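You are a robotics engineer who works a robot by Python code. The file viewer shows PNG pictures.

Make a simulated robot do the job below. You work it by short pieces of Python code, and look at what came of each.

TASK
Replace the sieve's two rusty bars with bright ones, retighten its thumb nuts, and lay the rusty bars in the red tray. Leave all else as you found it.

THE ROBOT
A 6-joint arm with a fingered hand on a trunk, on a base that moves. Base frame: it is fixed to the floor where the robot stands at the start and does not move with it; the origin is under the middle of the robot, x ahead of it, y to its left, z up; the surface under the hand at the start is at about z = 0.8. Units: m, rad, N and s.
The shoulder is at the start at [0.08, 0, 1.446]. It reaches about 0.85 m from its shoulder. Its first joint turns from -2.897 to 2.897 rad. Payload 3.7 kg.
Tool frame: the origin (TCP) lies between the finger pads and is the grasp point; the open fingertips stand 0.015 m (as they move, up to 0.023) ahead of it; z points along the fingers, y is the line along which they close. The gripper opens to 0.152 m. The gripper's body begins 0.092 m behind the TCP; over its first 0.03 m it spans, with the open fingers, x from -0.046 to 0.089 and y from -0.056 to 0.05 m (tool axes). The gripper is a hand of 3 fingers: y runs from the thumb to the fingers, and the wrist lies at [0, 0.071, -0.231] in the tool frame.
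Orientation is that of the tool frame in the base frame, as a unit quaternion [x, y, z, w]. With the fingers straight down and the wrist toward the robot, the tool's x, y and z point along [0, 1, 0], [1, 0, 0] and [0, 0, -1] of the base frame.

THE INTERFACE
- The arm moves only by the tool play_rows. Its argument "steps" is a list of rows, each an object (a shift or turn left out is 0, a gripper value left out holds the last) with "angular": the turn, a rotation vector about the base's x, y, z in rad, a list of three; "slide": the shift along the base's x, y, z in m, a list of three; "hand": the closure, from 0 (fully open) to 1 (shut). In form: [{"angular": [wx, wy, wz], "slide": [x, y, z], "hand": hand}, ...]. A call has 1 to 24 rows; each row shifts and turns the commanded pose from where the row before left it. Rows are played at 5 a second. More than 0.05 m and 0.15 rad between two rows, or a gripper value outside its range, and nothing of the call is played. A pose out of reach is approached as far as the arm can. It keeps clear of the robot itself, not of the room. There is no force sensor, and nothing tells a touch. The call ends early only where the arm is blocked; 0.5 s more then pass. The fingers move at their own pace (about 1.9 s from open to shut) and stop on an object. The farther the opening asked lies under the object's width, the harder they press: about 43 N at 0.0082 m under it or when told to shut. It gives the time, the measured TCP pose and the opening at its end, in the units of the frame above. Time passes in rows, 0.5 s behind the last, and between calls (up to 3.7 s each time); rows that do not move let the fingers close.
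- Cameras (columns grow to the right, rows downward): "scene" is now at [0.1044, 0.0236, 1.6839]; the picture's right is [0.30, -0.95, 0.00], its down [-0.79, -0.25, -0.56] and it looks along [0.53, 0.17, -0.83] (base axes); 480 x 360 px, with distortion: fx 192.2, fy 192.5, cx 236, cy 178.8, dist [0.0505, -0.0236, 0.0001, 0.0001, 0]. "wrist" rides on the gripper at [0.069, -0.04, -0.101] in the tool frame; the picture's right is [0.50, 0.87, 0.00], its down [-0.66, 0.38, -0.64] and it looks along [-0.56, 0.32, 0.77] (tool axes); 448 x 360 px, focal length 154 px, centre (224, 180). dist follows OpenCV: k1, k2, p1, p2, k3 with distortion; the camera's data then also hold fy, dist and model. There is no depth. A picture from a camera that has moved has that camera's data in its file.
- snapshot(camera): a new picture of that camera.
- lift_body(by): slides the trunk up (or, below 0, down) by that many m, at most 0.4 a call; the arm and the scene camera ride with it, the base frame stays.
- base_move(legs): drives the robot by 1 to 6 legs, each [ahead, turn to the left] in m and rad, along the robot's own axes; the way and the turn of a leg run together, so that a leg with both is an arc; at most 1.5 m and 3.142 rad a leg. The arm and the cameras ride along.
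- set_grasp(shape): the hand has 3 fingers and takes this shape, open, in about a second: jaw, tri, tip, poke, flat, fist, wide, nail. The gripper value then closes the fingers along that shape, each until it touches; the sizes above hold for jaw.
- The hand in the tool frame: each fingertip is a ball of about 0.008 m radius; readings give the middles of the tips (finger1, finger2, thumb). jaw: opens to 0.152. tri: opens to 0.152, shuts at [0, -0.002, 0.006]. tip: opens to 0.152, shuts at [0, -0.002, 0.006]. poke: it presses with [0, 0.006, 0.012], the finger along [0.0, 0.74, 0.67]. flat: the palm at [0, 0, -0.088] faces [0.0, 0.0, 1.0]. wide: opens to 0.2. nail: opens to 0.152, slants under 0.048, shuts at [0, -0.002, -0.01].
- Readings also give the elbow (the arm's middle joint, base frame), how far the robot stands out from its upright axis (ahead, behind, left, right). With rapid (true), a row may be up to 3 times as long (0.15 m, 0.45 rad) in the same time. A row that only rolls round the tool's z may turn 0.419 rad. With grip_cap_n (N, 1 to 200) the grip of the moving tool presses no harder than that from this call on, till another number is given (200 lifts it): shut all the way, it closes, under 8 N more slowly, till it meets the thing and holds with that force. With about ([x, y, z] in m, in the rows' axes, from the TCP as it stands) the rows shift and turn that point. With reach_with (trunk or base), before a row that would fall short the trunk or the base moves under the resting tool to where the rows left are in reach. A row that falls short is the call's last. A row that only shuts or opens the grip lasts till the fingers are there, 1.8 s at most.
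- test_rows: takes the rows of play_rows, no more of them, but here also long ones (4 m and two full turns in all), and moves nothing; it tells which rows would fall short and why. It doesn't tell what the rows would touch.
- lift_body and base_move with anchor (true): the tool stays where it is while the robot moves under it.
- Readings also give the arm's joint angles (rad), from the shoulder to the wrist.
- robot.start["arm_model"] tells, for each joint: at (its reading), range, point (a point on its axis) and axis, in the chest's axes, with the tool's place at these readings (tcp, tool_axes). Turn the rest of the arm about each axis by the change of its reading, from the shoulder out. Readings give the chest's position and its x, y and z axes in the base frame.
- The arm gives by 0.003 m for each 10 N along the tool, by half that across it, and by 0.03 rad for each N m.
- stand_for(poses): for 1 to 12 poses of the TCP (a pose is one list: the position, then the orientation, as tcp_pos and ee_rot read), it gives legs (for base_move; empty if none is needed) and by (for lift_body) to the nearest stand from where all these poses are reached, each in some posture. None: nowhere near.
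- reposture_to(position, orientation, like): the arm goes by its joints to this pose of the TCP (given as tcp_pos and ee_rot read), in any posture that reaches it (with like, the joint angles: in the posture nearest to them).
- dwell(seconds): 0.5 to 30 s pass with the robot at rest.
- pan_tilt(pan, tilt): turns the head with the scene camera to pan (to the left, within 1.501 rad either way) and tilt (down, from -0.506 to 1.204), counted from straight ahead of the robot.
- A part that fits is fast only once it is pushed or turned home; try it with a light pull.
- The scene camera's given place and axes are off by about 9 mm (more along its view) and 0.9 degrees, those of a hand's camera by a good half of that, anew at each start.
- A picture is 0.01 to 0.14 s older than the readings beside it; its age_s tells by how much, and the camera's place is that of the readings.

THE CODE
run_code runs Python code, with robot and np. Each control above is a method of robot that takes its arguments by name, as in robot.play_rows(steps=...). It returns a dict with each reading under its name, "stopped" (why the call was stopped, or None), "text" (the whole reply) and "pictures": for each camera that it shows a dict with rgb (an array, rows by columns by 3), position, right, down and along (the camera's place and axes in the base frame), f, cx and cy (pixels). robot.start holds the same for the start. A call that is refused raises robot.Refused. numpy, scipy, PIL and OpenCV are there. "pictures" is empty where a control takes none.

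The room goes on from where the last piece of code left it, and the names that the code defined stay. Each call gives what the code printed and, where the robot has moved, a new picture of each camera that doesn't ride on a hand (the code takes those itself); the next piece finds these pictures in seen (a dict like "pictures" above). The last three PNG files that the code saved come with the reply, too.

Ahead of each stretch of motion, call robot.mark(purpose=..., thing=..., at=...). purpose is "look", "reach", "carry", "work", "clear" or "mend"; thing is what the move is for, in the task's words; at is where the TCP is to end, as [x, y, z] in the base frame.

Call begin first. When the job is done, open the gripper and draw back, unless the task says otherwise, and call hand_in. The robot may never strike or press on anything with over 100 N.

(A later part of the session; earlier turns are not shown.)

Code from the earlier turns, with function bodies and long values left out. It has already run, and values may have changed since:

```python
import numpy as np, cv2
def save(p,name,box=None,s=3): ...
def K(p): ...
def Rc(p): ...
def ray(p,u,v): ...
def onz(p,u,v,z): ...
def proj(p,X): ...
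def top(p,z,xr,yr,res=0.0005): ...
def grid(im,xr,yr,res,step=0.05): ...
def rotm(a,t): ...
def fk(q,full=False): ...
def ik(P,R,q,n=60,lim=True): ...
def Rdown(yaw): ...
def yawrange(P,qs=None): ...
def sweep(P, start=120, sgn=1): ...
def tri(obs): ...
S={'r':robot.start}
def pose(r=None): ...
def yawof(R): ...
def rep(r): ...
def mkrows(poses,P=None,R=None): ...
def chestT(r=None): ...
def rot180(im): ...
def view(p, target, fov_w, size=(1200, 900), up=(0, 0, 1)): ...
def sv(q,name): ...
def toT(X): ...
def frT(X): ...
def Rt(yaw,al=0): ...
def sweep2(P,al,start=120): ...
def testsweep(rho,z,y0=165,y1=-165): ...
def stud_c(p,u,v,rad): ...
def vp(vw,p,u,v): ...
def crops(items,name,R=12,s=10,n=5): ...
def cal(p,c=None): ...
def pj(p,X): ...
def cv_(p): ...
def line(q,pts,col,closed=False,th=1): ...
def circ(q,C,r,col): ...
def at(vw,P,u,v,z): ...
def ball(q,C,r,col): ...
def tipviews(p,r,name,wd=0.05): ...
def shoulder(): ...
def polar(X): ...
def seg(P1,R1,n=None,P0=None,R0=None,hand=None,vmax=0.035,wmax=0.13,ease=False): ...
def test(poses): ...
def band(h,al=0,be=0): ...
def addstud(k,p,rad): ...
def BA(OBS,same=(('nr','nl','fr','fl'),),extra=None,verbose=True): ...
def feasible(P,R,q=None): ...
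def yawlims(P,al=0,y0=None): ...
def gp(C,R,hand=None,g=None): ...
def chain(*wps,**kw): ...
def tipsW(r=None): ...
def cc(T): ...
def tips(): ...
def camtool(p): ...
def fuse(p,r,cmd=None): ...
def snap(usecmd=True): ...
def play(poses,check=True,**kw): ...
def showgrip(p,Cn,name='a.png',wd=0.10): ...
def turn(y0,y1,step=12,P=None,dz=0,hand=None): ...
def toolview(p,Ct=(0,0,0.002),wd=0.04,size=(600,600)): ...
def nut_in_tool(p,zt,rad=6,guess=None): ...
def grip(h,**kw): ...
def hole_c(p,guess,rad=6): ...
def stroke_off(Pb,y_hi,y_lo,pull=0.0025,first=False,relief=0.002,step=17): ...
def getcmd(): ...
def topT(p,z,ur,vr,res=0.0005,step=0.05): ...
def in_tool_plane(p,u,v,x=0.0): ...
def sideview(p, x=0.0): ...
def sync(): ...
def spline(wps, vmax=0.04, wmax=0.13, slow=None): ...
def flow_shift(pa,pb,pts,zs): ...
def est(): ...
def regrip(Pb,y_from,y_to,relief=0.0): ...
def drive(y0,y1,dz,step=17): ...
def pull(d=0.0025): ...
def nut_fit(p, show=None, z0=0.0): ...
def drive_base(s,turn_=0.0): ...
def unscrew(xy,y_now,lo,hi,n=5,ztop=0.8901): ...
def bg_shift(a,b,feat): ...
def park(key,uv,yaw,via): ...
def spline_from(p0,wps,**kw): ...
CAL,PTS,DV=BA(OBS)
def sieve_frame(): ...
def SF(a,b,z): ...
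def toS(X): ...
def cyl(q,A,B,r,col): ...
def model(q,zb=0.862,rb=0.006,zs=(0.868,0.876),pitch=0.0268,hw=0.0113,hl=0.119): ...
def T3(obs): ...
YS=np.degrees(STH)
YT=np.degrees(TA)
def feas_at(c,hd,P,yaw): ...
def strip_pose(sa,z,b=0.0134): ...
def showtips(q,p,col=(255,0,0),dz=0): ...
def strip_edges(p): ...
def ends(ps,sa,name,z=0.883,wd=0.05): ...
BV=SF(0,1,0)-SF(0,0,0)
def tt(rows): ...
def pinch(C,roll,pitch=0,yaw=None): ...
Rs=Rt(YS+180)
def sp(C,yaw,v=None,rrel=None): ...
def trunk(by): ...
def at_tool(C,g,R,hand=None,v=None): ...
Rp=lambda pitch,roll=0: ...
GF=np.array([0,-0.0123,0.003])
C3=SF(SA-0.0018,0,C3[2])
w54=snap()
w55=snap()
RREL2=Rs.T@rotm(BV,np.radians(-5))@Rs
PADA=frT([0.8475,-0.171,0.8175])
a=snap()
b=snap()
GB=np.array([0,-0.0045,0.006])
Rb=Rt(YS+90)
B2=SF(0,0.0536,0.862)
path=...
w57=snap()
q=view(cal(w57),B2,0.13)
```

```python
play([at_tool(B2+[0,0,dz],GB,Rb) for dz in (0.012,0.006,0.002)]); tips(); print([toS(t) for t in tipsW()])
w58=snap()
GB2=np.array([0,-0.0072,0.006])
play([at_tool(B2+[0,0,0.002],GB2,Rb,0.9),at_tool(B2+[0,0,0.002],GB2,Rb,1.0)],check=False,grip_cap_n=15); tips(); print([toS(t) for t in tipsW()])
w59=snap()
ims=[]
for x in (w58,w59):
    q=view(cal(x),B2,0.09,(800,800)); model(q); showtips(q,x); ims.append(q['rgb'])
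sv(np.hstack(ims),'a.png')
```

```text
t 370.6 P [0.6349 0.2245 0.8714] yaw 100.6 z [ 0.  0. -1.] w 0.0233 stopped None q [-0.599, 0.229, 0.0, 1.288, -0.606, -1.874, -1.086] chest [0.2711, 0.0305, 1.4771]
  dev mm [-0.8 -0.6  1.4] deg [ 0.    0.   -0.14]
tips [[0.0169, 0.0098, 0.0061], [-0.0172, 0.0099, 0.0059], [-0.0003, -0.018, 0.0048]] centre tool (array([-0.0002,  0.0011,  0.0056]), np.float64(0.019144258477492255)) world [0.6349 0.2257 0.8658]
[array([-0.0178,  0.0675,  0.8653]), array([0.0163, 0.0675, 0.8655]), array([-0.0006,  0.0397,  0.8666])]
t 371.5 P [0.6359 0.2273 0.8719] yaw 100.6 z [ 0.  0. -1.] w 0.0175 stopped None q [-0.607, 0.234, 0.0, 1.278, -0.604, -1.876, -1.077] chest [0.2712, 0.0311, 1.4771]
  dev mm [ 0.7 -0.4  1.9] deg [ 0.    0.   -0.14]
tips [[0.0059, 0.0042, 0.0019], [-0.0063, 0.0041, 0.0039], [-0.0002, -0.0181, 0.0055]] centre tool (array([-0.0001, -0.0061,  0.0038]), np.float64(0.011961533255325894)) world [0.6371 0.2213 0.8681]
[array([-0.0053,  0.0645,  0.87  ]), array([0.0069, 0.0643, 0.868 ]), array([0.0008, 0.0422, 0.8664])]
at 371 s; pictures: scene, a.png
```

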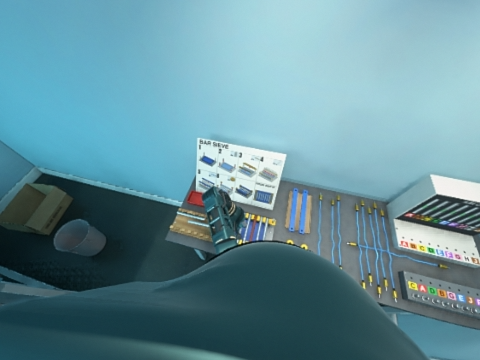

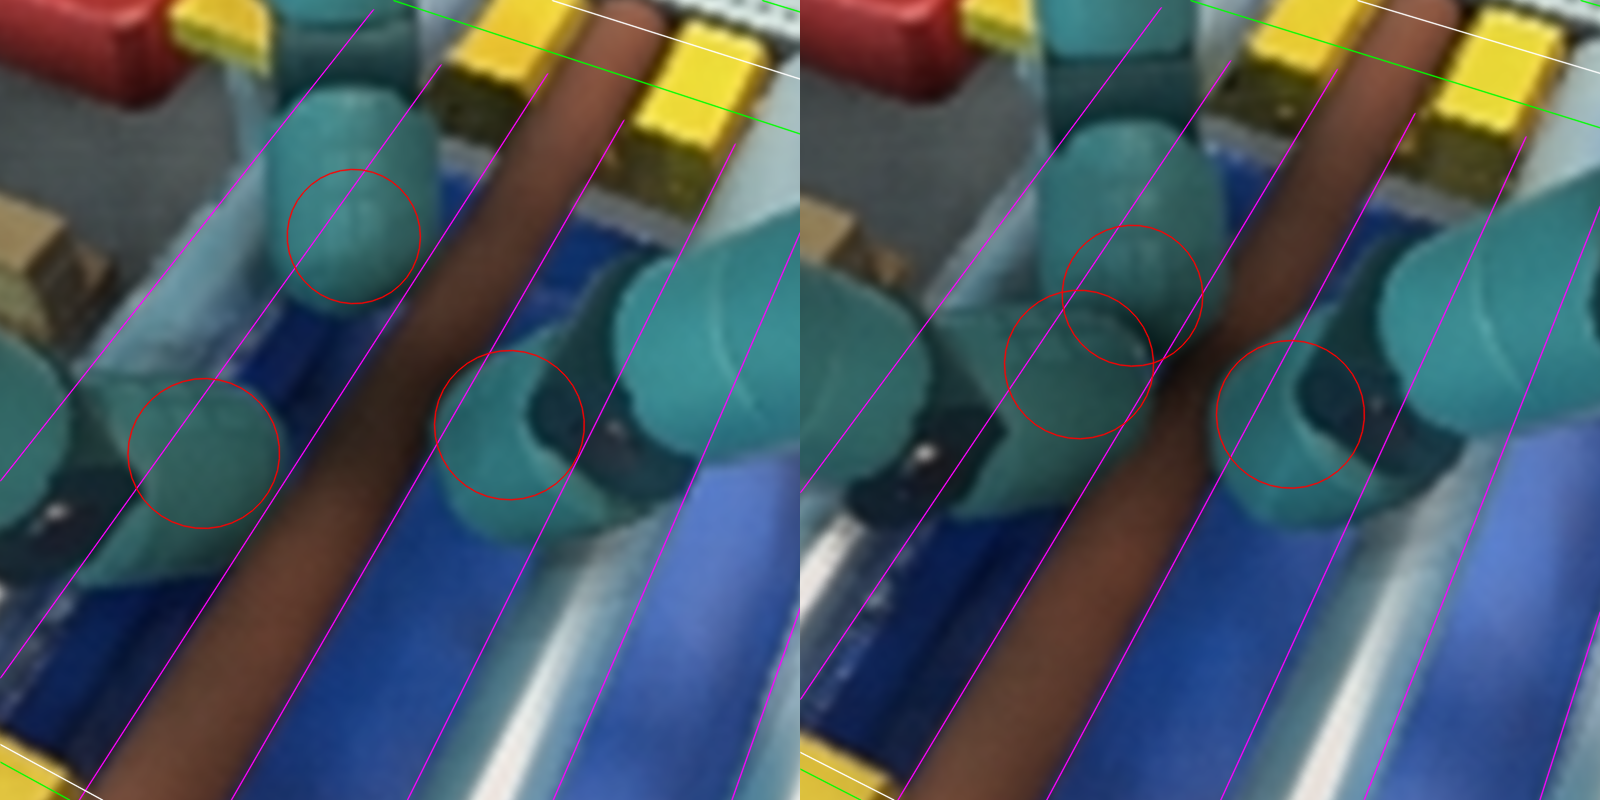

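```python
import inspect
p=snap()
save(p['rgb'],'w_now') if False else None
from PIL import Image
Image.fromarray(p['rgb']).resize((1344,1080),Image.BICUBIC).save('w_now.png')
print(S['P'],yawof(S['R']))
```

```text
[0.6352 0.2277 0.87  ] 100.69164562987494
at 371 s; pictures: w_now.png
```

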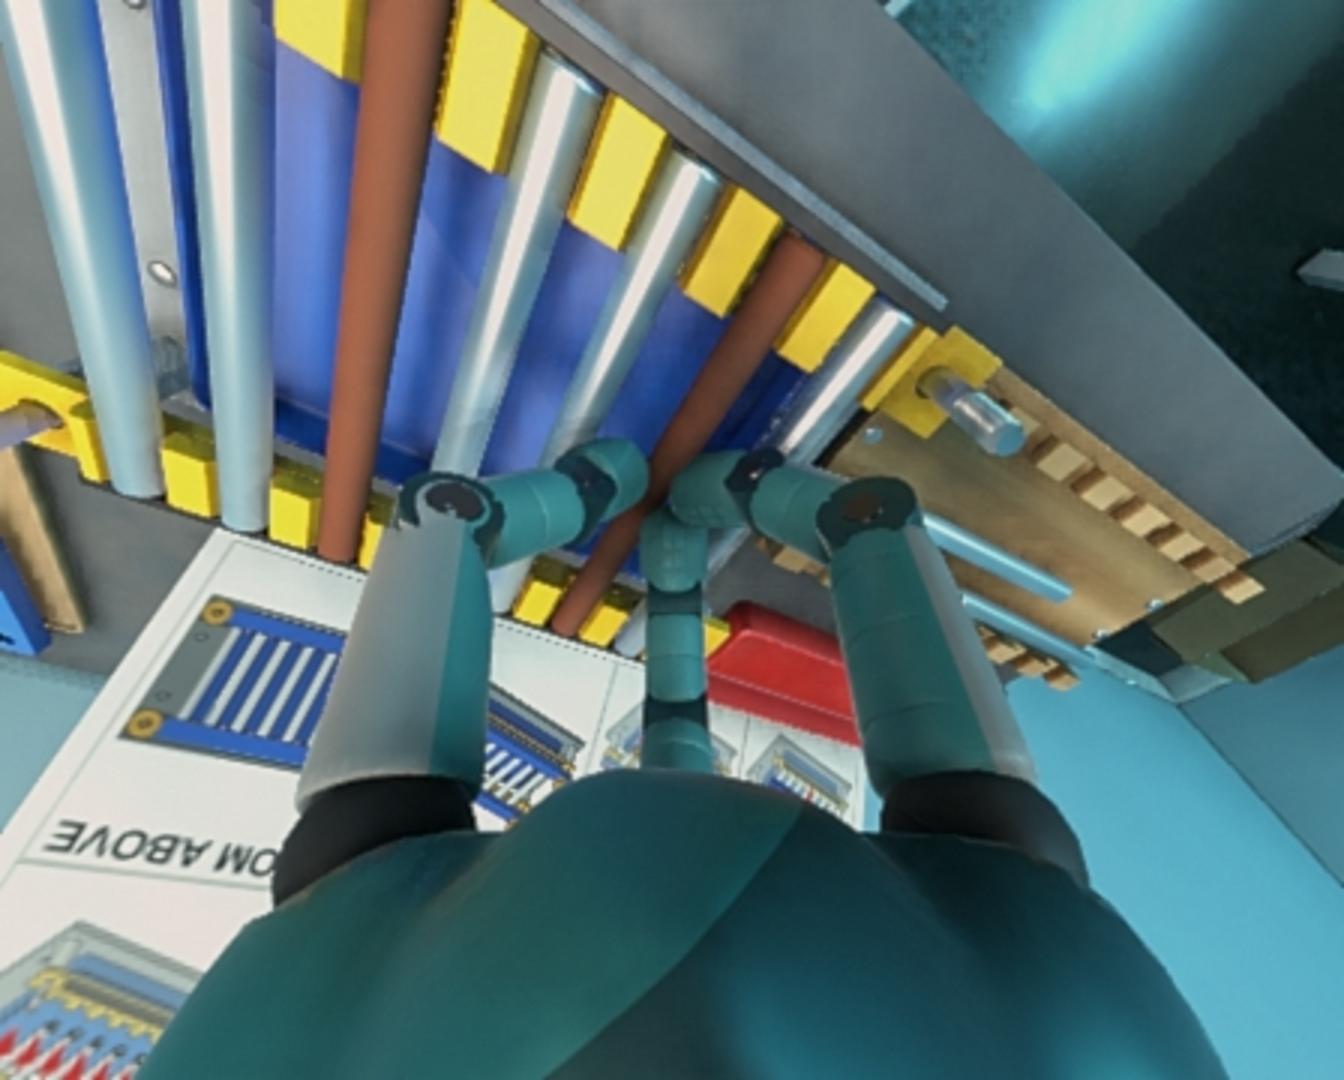

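```python
pa=snap()
robot.mark(purpose='carry',thing='rusty bar (left one)',at=frT([0.789,0.277,0.82]).tolist())
r=play([(S['P']+[0,0,0.003],S['R'],None),(S['P']+[0,0,0.006],S['R'],None)])
tips()
pb=snap()
Image.fromarray(np.hstack([pa['rgb'][:230,80:380],pb['rgb'][:230,80:380]])).resize((1800,690),Image.BICUBIC).save('a.png')
```

```text
t 372.2 P [0.6343 0.2287 0.8762] yaw 100.6 z [ 0.  0. -1.] w 0.0173 stopped None q [-0.606, 0.23, 0.0, 1.302, -0.606, -1.894, -1.089] chest [0.2715, 0.031, 1.4771]
  dev mm [-0.9  1.   0.2] deg [ 0.    0.   -0.14]
tips [[0.0059, 0.0042, 0.0019], [-0.0063, 0.0041, 0.0039], [-0.0008, -0.0181, 0.0056]] centre tool (array([-0.0001, -0.0061,  0.0038]), np.float64(0.01197045168894635)) world [0.6355 0.2227 0.8724]
at 372 s; pictures: scene, a.png
```

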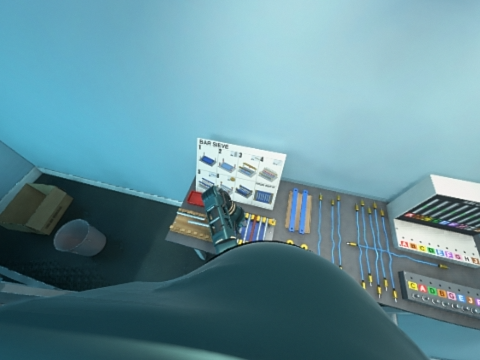

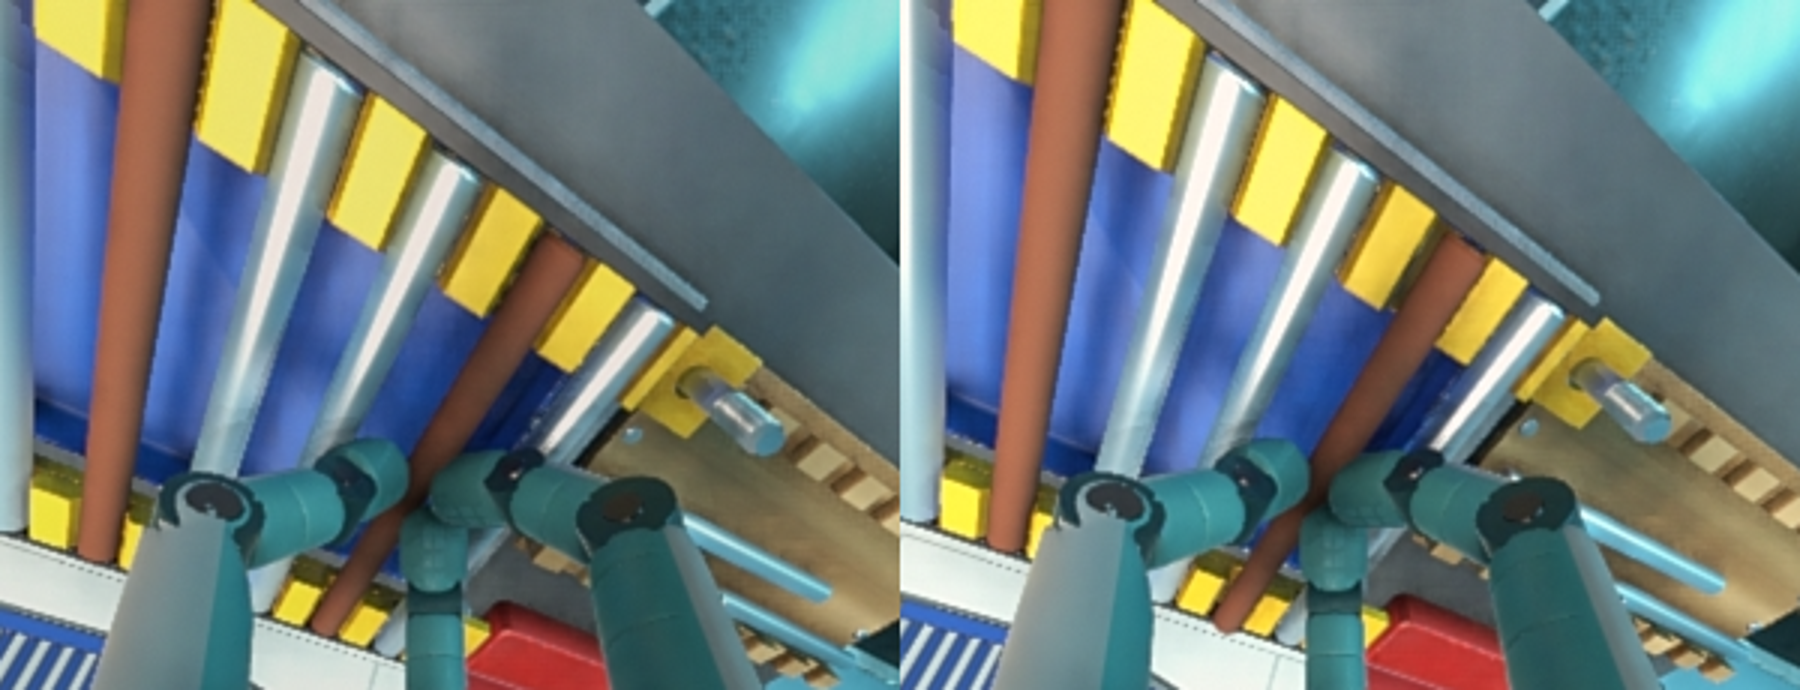

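```python
pc=snap()
print(np.abs(pc['rgb'].astype(int)-pb['rgb'].astype(int)).mean(), pc['tips'])
UV=frT([1,0,0])-frT([0,0,0]); VV=frT([0,1,0])-frT([0,0,0]); print(UV,VV)
def Rtray(tilt): return rotm(VV,np.radians(-tilt))@Rt(YT+180)
print(Rtray(15)[:,2], Rtray(15)[:,1])
# bar in tool from picture
P,R=pc['tool']
q=view(cal(pc),P+R@np.array([0,-0.007,0.01]),0.26,(1200,900))
GBH=np.array([0,-0.0065,0.0105])
for sx in (-0.074,0,0.074):
    C=P+R@(GBH+[sx,0,0]); 
    pts=[C+R@np.array([0,0.006*np.cos(t),0.006*np.sin(t)]) for t in np.linspace(0,2*np.pi,40)]
    uv=pj(q,np.array(pts)).astype(np.int32); cv2.polylines(q['rgb'],[uv],True,(255,0,255),1)
showtips(q,pc)
sv(q,'a.png')
Ct=frT([0.789,0.277,0.8095])
wps=[(S['P']+[0,0,0.016],S['R'],None,0.012),
     at_tool(frT([0.675,0.11,0.905]),GBH,Rt(125),None,0.03),
     at_tool(frT([0.72,0.19,0.905]),GBH,rotm(VV,np.radians(-6))@Rt(170),None),
     at_tool(frT([0.78,0.27,0.875]),GBH,Rtray(15),None),
     at_tool(Ct+[0,0,0.025],GBH,Rtray(15),None,0.02),
     at_tool(Ct,GBH,Rtray(15),None,0.008)]
print(toT(S['P']))
ps=spline(wps); print(len(ps)); 
for i in range(0,len(ps),24): pass
test(ps[:24])
```

```text
4.1588148974867725 [[ 0.0059  0.0042  0.0019]
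 [-0.0063  0.0041  0.0039]
 [-0.0008 -0.0181  0.0056]]
[0.9801 0.1987 0.    ] [-0.1987  0.9801  0.    ]
[ 0.2537  0.0514 -0.9659] [-0.9467 -0.1919 -0.2588]
[0.6678 0.097  0.876 ]
20
would fall short: row 18, 19, 20 (row 18: the arm is stretched; short by 0.011 m and 0.0 rad; the last pose is in reach with the trunk moved by -0.1 m; with reach_with the robot looks for a place from which the rows are in reach)
fingertips at the last pose, as now bent (base frame): [[0.707, 0.419, 0.815], [0.705, 0.433, 0.814], [0.727, 0.43, 0.817]]
at 372 s; pictures: scene, a.png
```

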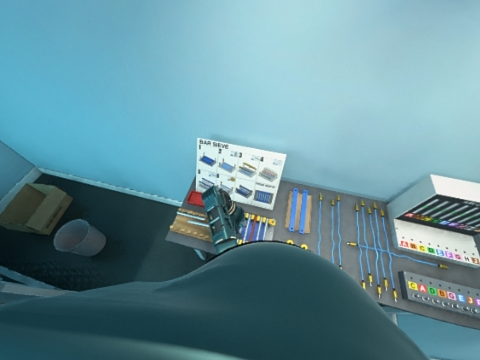

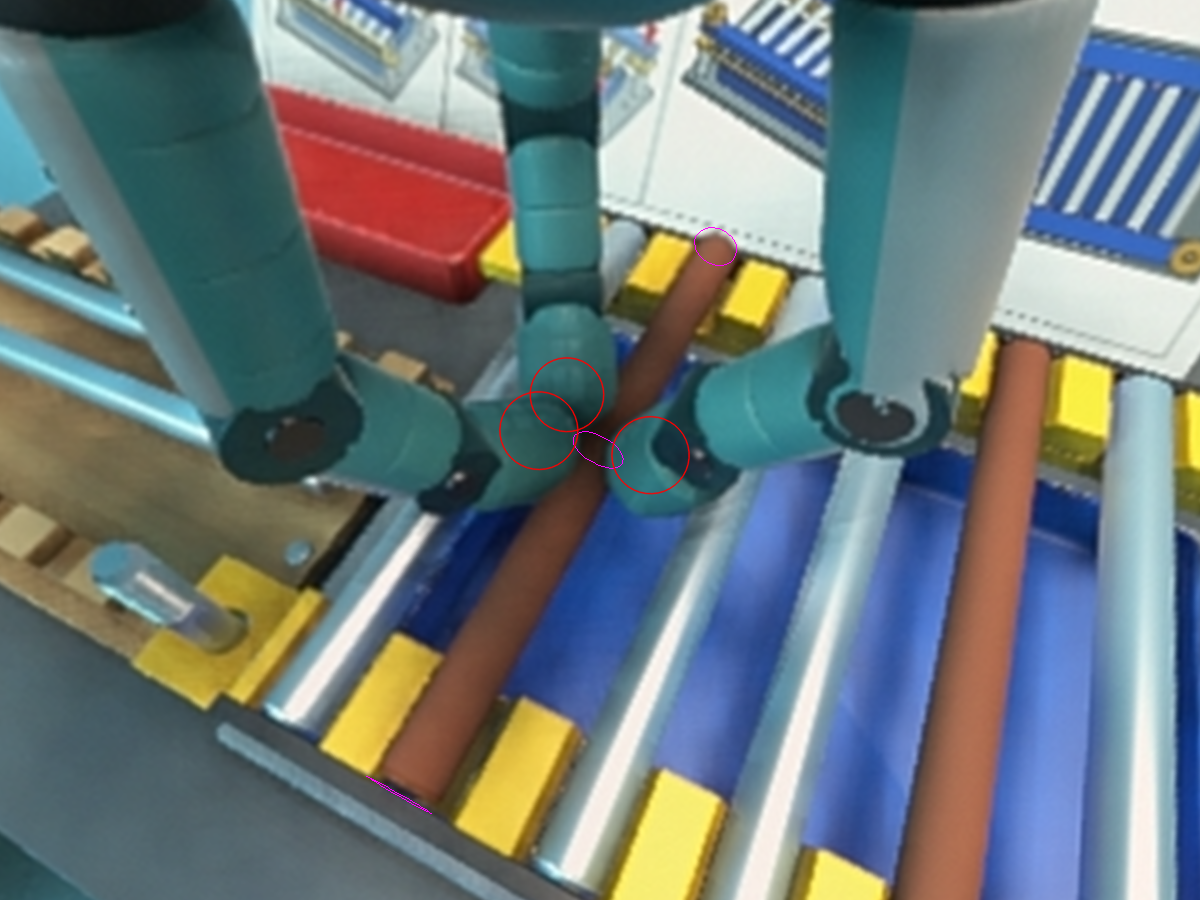

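```python
im=sideview(pc); Image.fromarray(cv2.resize(im,None,fx=1.6,fy=1.6)).save('a.png')
for tilt in (0,10,15,20,25):
    for u in (0.775,0.782,0.789):
        Ct=frT([u,0.277,0.8095])
        wps=[(S['P']+[0,0,0.016],S['R'],None,0.012),
         at_tool(frT([0.675,0.11,0.905]),GBH,Rt(125),None,0.03),
         at_tool(frT([0.72,0.19,0.905]),GBH,Rt(170),None),
         at_tool(frT([0.78,0.27,0.875]),GBH,Rtray(tilt),None),
         at_tool(Ct,GBH,Rtray(tilt),None,0.02)]
        t=robot.test_rows(steps=mkrows(spline(wps)))['text']; print(tilt,u,t[:170].replace('\n',' '))
```

```text
0 0.775 would fall short: row 16, 17 (row 16: the arm is stretched; short by 0.008 m and 0.0 rad; the last pose is in reach with the trunk moved by -0.1 m; with reach_with the ro
0 0.782 would fall short: row 16, 17 (row 16: the arm is stretched; short by 0.01 m and 0.0 rad; the last pose is in reach with the trunk moved by -0.15 m; with reach_with the ro
0 0.789 would fall short: row 16, 17 (row 16: the arm is stretched; short by 0.015 m and 0.0 rad; the last pose is in reach with the trunk moved by -0.15 m; with reach_with the r
10 0.775 would fall short: row 18 (row 18: the arm is stretched; short by 0.016 m and 0.0 rad; the last pose is in reach with the trunk moved by -0.1 m; with reach_with the robot 
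10 0.782 would fall short: row 18 (row 18: the arm is stretched; short by 0.02 m and 0.0 rad; the last pose is in reach with the trunk moved by -0.1 m; with reach_with the robot l
10 0.789 would fall short: row 18 (row 18: the arm is stretched; short by 0.023 m and 0.0 rad; the last pose is in reach with the trunk moved by -0.1 m; with reach_with the robot 
15 0.775 would fall short: row 18 (row 18: the arm is stretched; short by 0.014 m and 0.0 rad; the last pose is in reach with the trunk moved by -0.1 m; with reach_with the robot 
15 0.782 would fall short: row 18 (row 18: the arm is stretched; short by 0.017 m and 0.0 rad; the last pose is in reach with the trunk moved by -0.1 m; with reach_with the robot 
15 0.789 would fall short: row 18 (row 18: the arm is stretched; short by 0.022 m and 0.0 rad; the last pose is in reach with the trunk moved by -0.1 m; with reach_with the robot 
20 0.775 would fall short: row 18 (row 18: the arm is stretched; short by 0.016 m and 0.0 rad; the last pose is in reach with the trunk moved by -0.1 m; with reach_with the robot 
20 0.782 would fall short: row 18 (row 18: the arm is stretched; short by 0.019 m and 0.0 rad; the last pose is in reach with the trunk moved by -0.1 m; with reach_with the robot 
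20 0.789 would fall short: row 18 (row 18: the arm is stretched; short by 0.023 m and 0.0 rad; the last pose is in reach with the trunk moved by -0.1 m; with reach_with the robot 
25 0.775 would fall short: row 19 (row 19: the arm is stretched; short by 0.02 m and 0.0 rad; the last pose is in reach with the trunk moved by -0.1 m; with reach_with the robot l
25 0.782 would fall short: row 19 (row 19: the arm is stretched; short by 0.022 m and 0.0 rad; the last pose is in reach with the trunk moved by -0.1 m; with reach_with the robot 
25 0.789 would fall short: row 19 (row 19: the arm is stretched; short by 0.025 m and 0.0 rad; the last pose is in reach with the trunk moved by -0.1 m; with reach_with the robot
at 372 s; pictures: scene, a.png
```

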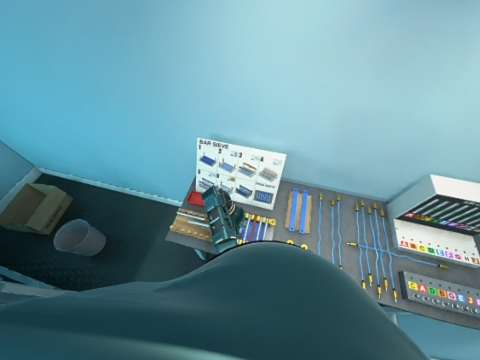

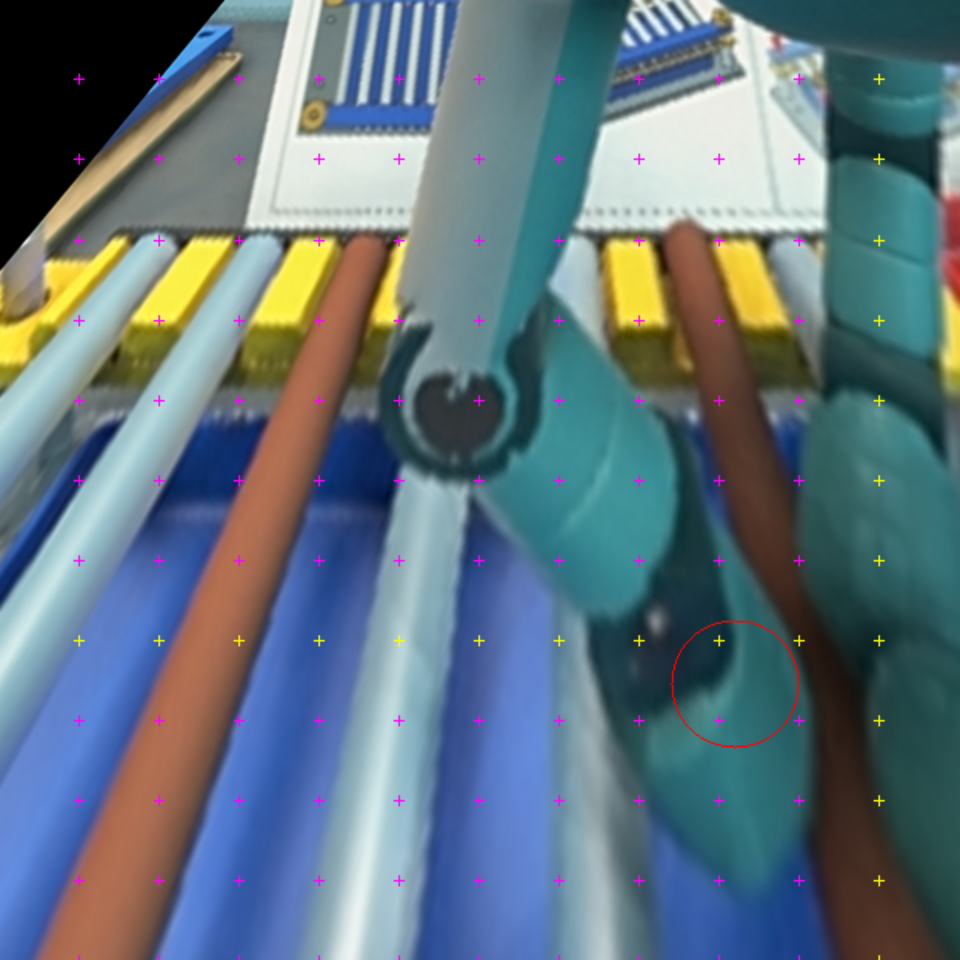

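```python
def cardview(p,res=0.0004):
    o=frT([0.815,0.34,0.803]); e1=-VV; e2=UV*np.sin(np.radians(30))+np.array([0,0,np.cos(np.radians(30))])
    ss=np.arange(-0.03,0.45,res); ts=np.arange(0.33,-0.02,-res); A,B=np.meshgrid(ss,ts)
    X=o+A.ravel()[:,None]*e1+B.ravel()[:,None]*e2
    c=cal(p) if p['rgb'].shape[1]==448 else p
    uv=pj(c,X).astype(np.float32)
    return cv2.remap(np.ascontiguousarray(p['rgb']),uv[:,0].reshape(A.shape),uv[:,1].reshape(A.shape),cv2.INTER_CUBIC)
ims=[cv2.resize(cardview(globals()[k],0.0012),(400,292)) for k in ['w0','w1','w2','w3','w4','w20','w30','w40','w50','w56','w57','w58']]
Image.fromarray(np.vstack([np.hstack(ims[i:i+4]) for i in (0,4,8)])).save('a.png')
```

```text
at 372 s; pictures: a.png
```

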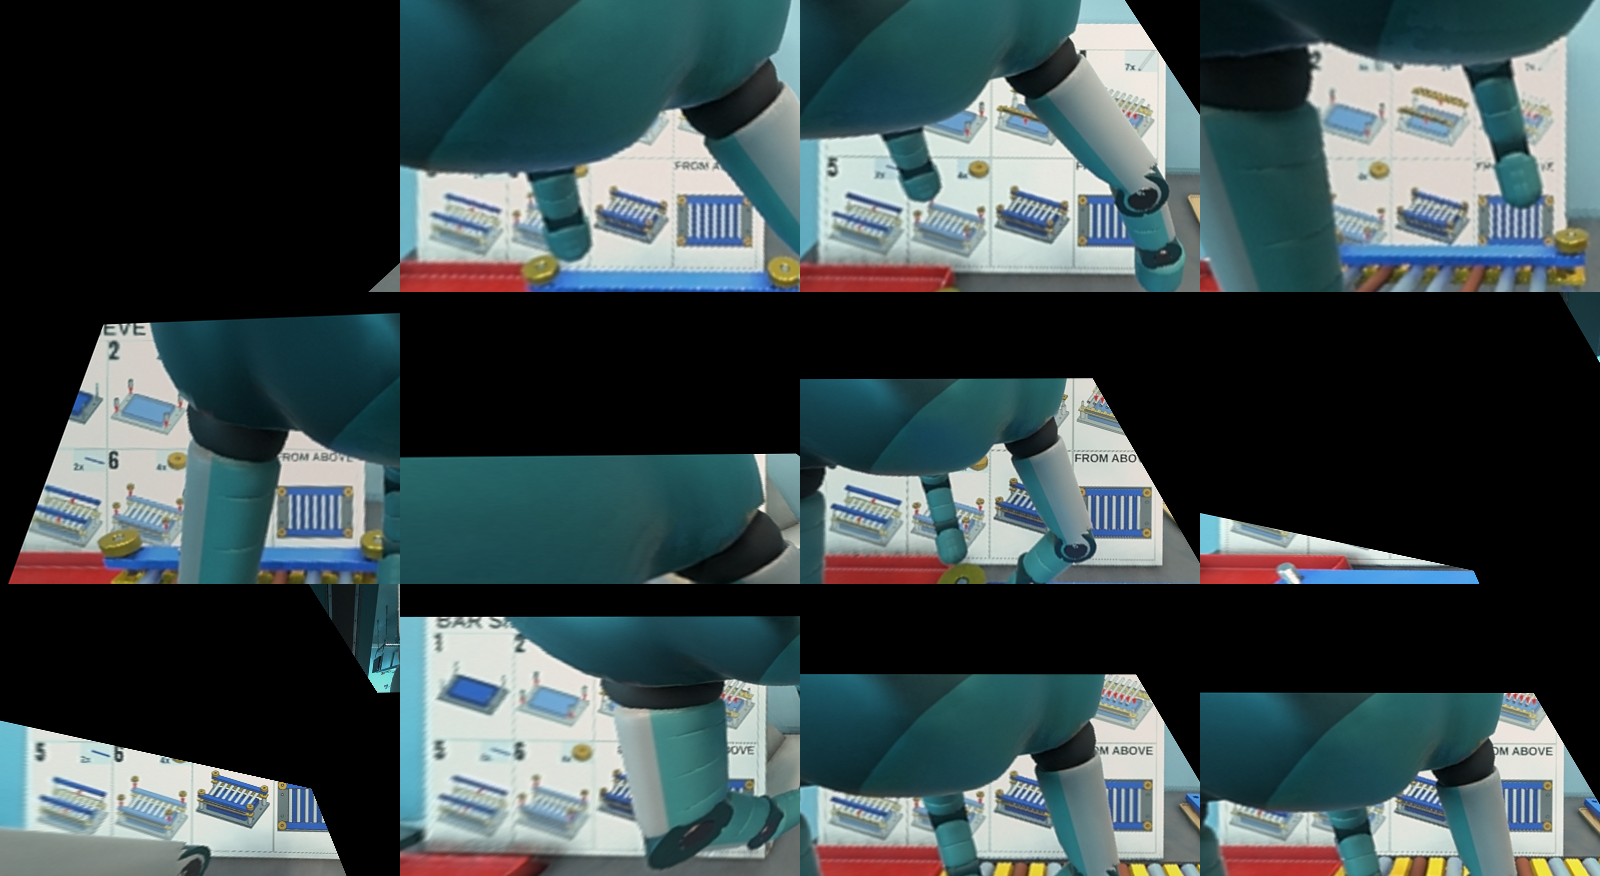

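```python
ims=[]
for k in ['wpadA','w56','w57','w55']:
    im=topT(cal(globals()[k]),0.80,(0.50,1.0),(-0.36,0.14),0.0007)
    im=im['rgb'] if isinstance(im,dict) else np.array(im)
    ims.append(im); print(k,toT(globals()[k]['position']),im.shape)
Image.fromarray(np.vstack([np.hstack(ims[:2]),np.hstack(ims[2:])])).save('a.png')
sc=seen['scene']; im=topT(sc,0.80,(0.50,1.05),(-0.5,0.45),0.0007); Image.fromarray(np.array(im)).save('b.png')
```

```text
wpadA [ 0.7777 -0.1988  0.9231] (715, 715, 3)
w56 [ 0.7782 -0.1984  1.0498] (715, 715, 3)
w57 [0.5974 0.0559 0.991 ] (715, 715, 3)
w55 [ 0.7482 -0.0327  1.02  ] (715, 715, 3)
at 372 s; pictures: a.png, b.png
```

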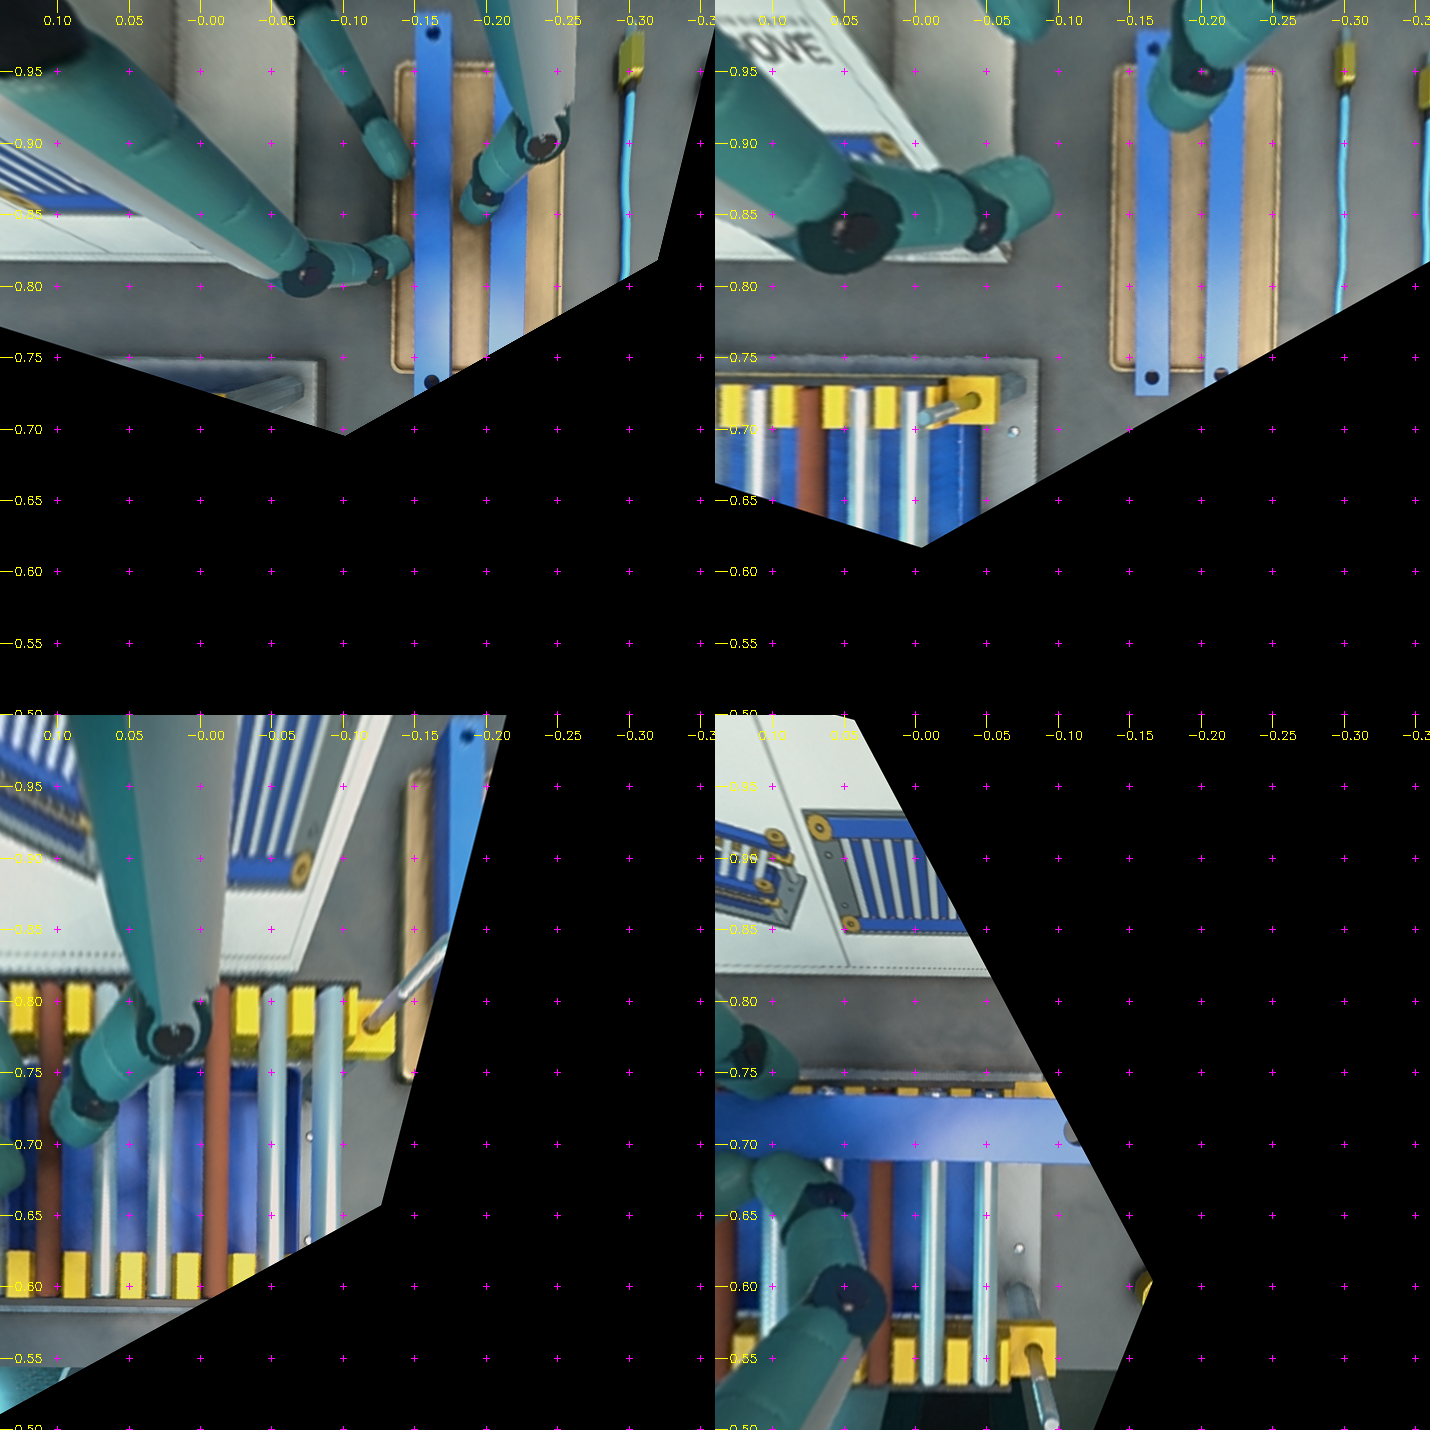

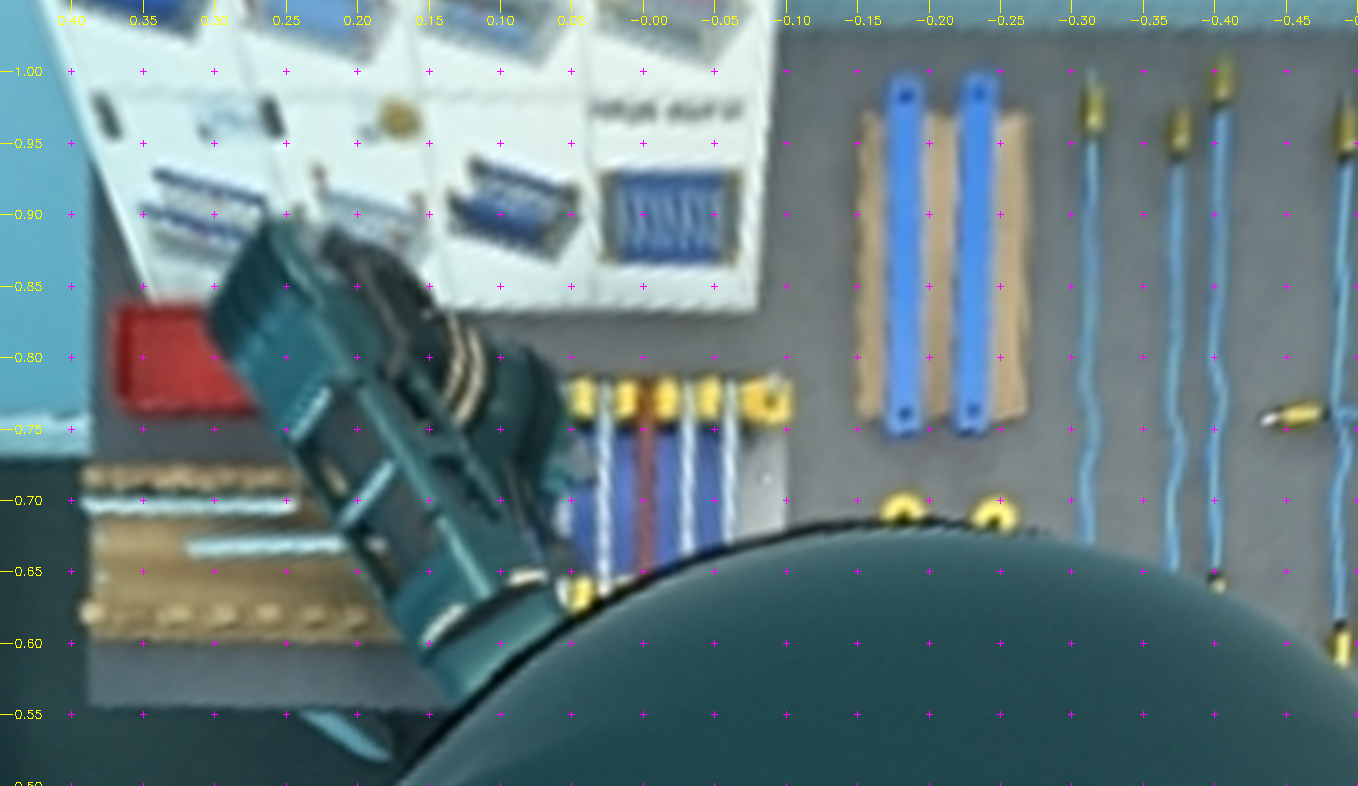

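```python
RK=Rt(YT+180)
C1=frT([0.633,0.354,0.810])
wps=[(S['P']+[0,0,0.014],S['R'],None,0.010),
     at_tool(frT([0.666,0.115,0.903]),GBH,Rt(118),None,0.02),
     at_tool(frT([0.655,0.22,0.908]),GBH,Rt(160),None),
     at_tool(frT([0.636,0.345,0.885]),GBH,RK,None),
     at_tool(C1+[0,0,0.045],GBH,RK,None,0.02)]
ps=spline(wps); print(len(ps))
# clearance of the bar to the studs on the way
for P_,R_,_ in ps:
    E=np.array([P_+R_@(GBH+[s,0,0]) for s in np.linspace(-0.074,0.074,30)])
    d=min(np.min(np.linalg.norm(E-np.r_[PTS[k][:2],0]-np.c_[np.zeros((30,2)),np.minimum(E[:,2],0.8904)],axis=1)) for k in ('nl','fl'))
    print(toT(E[15]).round(3),round(yawof(R_)),round(d,3))
test(ps+[at_tool(C1+[0,0,0.02],GBH,RK),at_tool(C1,GBH,RK)])
```

```text
16
[0.665 0.091 0.875] 101 0.054
[0.665 0.092 0.885] 104 0.047
[0.665 0.102 0.897] 111 0.029
[0.663 0.115 0.903] 118 0.014
[0.662 0.128 0.905] 126 0.021
[0.661 0.143 0.906] 133 0.035
[0.66  0.16  0.907] 140 0.029
[0.658 0.179 0.908] 147 0.023
[0.656 0.199 0.908] 154 0.02
[0.653 0.221 0.908] 161 0.027
[0.65  0.249 0.906] 168 0.046
[0.645 0.283 0.902] 175 0.074
[0.641 0.316 0.896] -178 0.104
[0.637 0.338 0.888] -171 0.126
[0.635 0.348 0.876] -169 0.135
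[0.633 0.351 0.855] -169 0.139
every row is in reach
fingertips at the last pose, as now bent (base frame): [[0.541, 0.464, 0.818], [0.538, 0.478, 0.818], [0.56, 0.475, 0.815]]
at 372 s; pictures: scene
```

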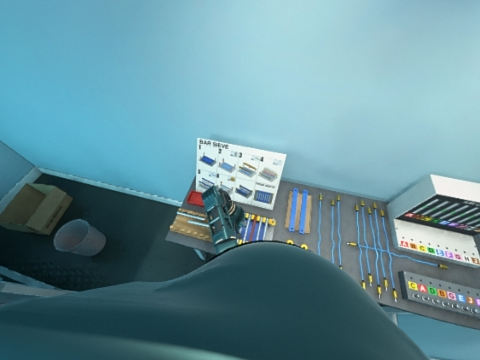

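```python
wps=[(S['P']+[0,0,0.016],S['R'],None,0.010),
     at_tool(frT([0.666,0.108,0.908]),GBH,Rt(115),None,0.02),
     at_tool(frT([0.655,0.22,0.916]),GBH,Rt(160),None),
     at_tool(frT([0.636,0.345,0.885]),GBH,RK,None),
     at_tool(C1+[0,0,0.040],GBH,RK,None,0.02)]
robot.mark(purpose='carry',thing='rusty bar (left one), to wait on the rack',at=at_tool(C1,GBH,RK)[0].tolist())
play(spline(wps))
tips()
w60=snap(); save(w60,'a.png')
im=topT(cal(w60),0.810,(0.56,0.80),(0.15,0.47),0.0003,0.02); Image.fromarray(np.array(im)).save('b.png')
```

```text
t 376.1 P [0.5429 0.4741 0.8611] yaw -168.6 z [ 0.002  0.006 -1.   ] w 0.0173 stopped None q [-1.133, 0.48, 0.0, 0.841, -0.705, -1.065, -1.785] chest [0.2713, 0.0306, 1.4771]
  dev mm [-0.8  2.7  0.6] deg [ 0.34 -0.13 -0.01]
tips [[0.0059, 0.0042, 0.0019], [-0.0063, 0.0041, 0.0039], [-0.0008, -0.0181, 0.0056]] centre tool (array([-0.0001, -0.0061,  0.0038]), np.float64(0.01197045168894635)) world [0.5489 0.4754 0.8573]
at 376 s; pictures: scene, a.png, b.png
```

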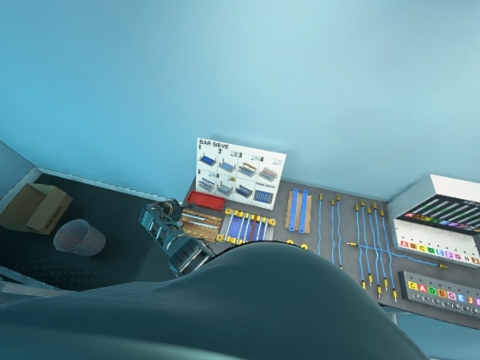

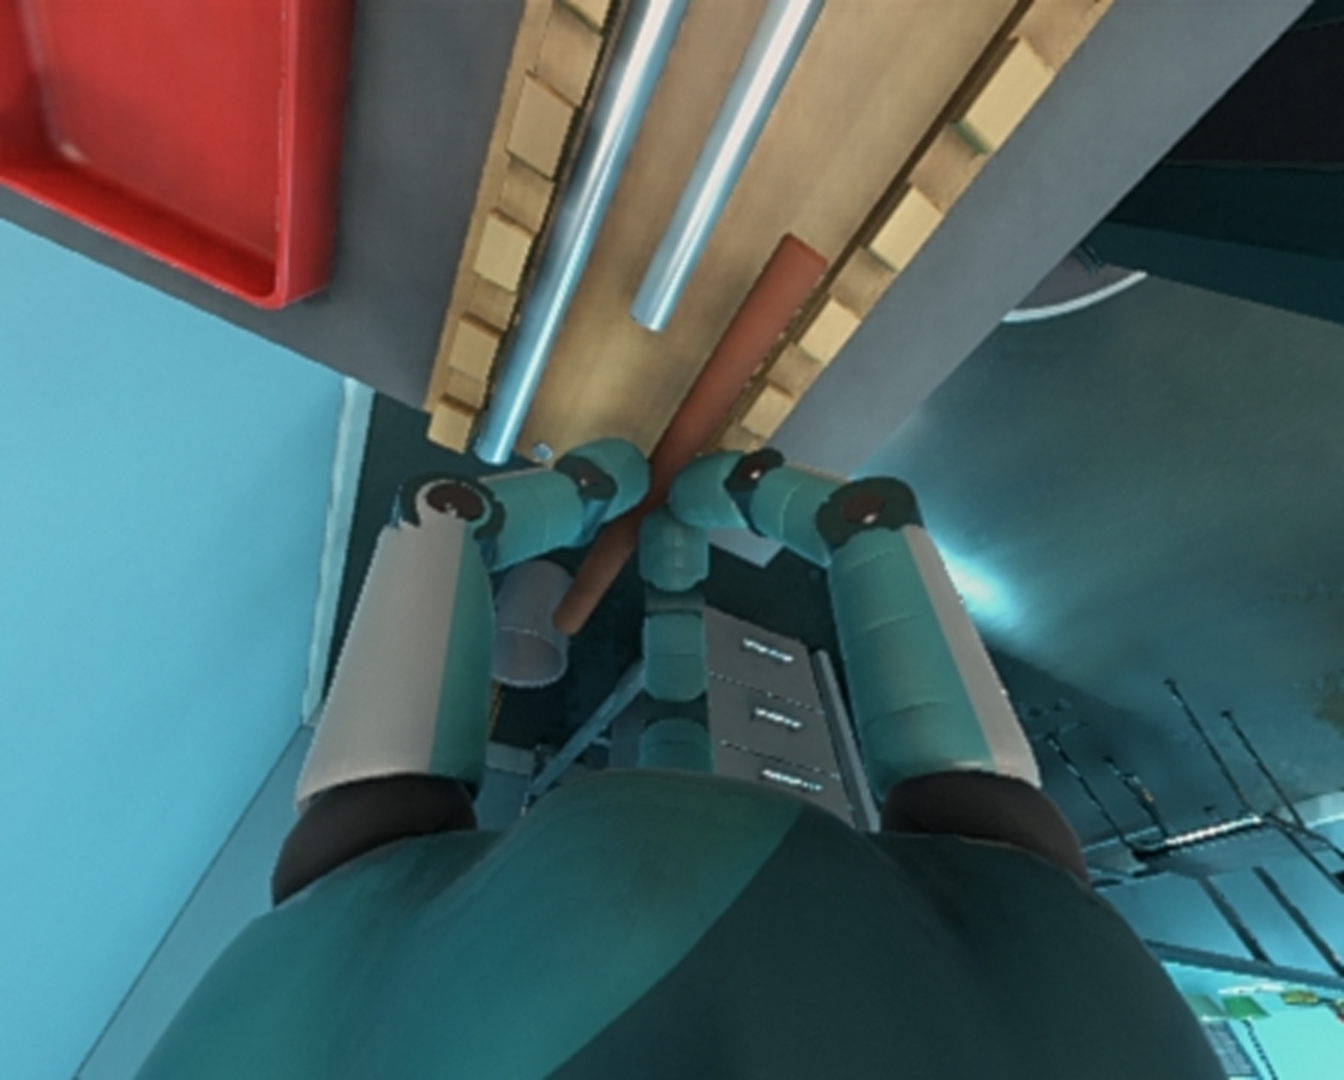

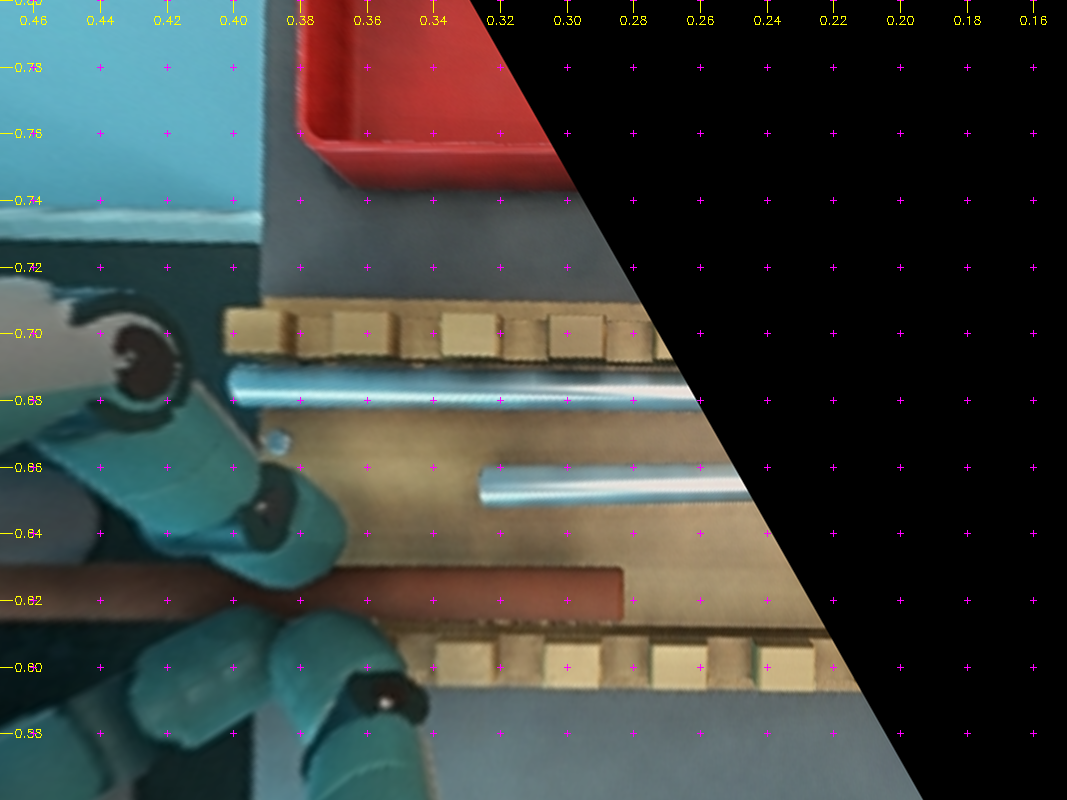

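```python
C1=frT([0.6335,0.350,0.8095])
play([at_tool(C1+[0,0,dz],GBH,RK) for dz in (0.026,0.013,0.005,0.001,0.0)])
a=snap()
robot.mark(purpose='clear',thing='rusty bar (left one)',at=(S['P']+[0,0,0.03]).tolist())
grip(0.86); tips()
w61=snap()
im1=topT(cal(a),0.810,(0.58,0.72),(0.24,0.44),0.0002,0.02); im2=topT(cal(w61),0.810,(0.58,0.72),(0.24,0.44),0.0002,0.02); Image.fromarray(np.vstack([np.array(im1),np.array(im2)])).save('b.png')
```

```text
t 377.3 P [0.5454 0.4698 0.8209] yaw -168.6 z [ 0.002  0.006 -1.   ] w 0.0172 stopped None q [-1.126, 0.606, 0.0, 0.429, -0.848, -0.853, -1.546] chest [0.2716, 0.0311, 1.4772]
  dev mm [0.4 2.2 0.9] deg [ 0.34 -0.13 -0.01]
t 378.4 P [0.5493 0.4693 0.8221] yaw -168.4 z [-0.001  0.008 -1.   ] w 0.021 stopped None q [-1.122, 0.609, 0.0, 0.426, -0.848, -0.848, -1.552] chest [0.2731, 0.03, 1.4773]
  dev mm [4.3 1.7 2.1] deg [0.48 0.05 0.15]
tips [[0.0126, 0.0067, 0.0052], [-0.0139, 0.0078, 0.0051], [0.0004, -0.0197, 0.0058]] centre tool (array([-0.0011, -0.003 ,  0.0054]), np.float64(0.01676581899266769)) world [0.552  0.471  0.8167]
at 378 s; pictures: scene, b.png
```

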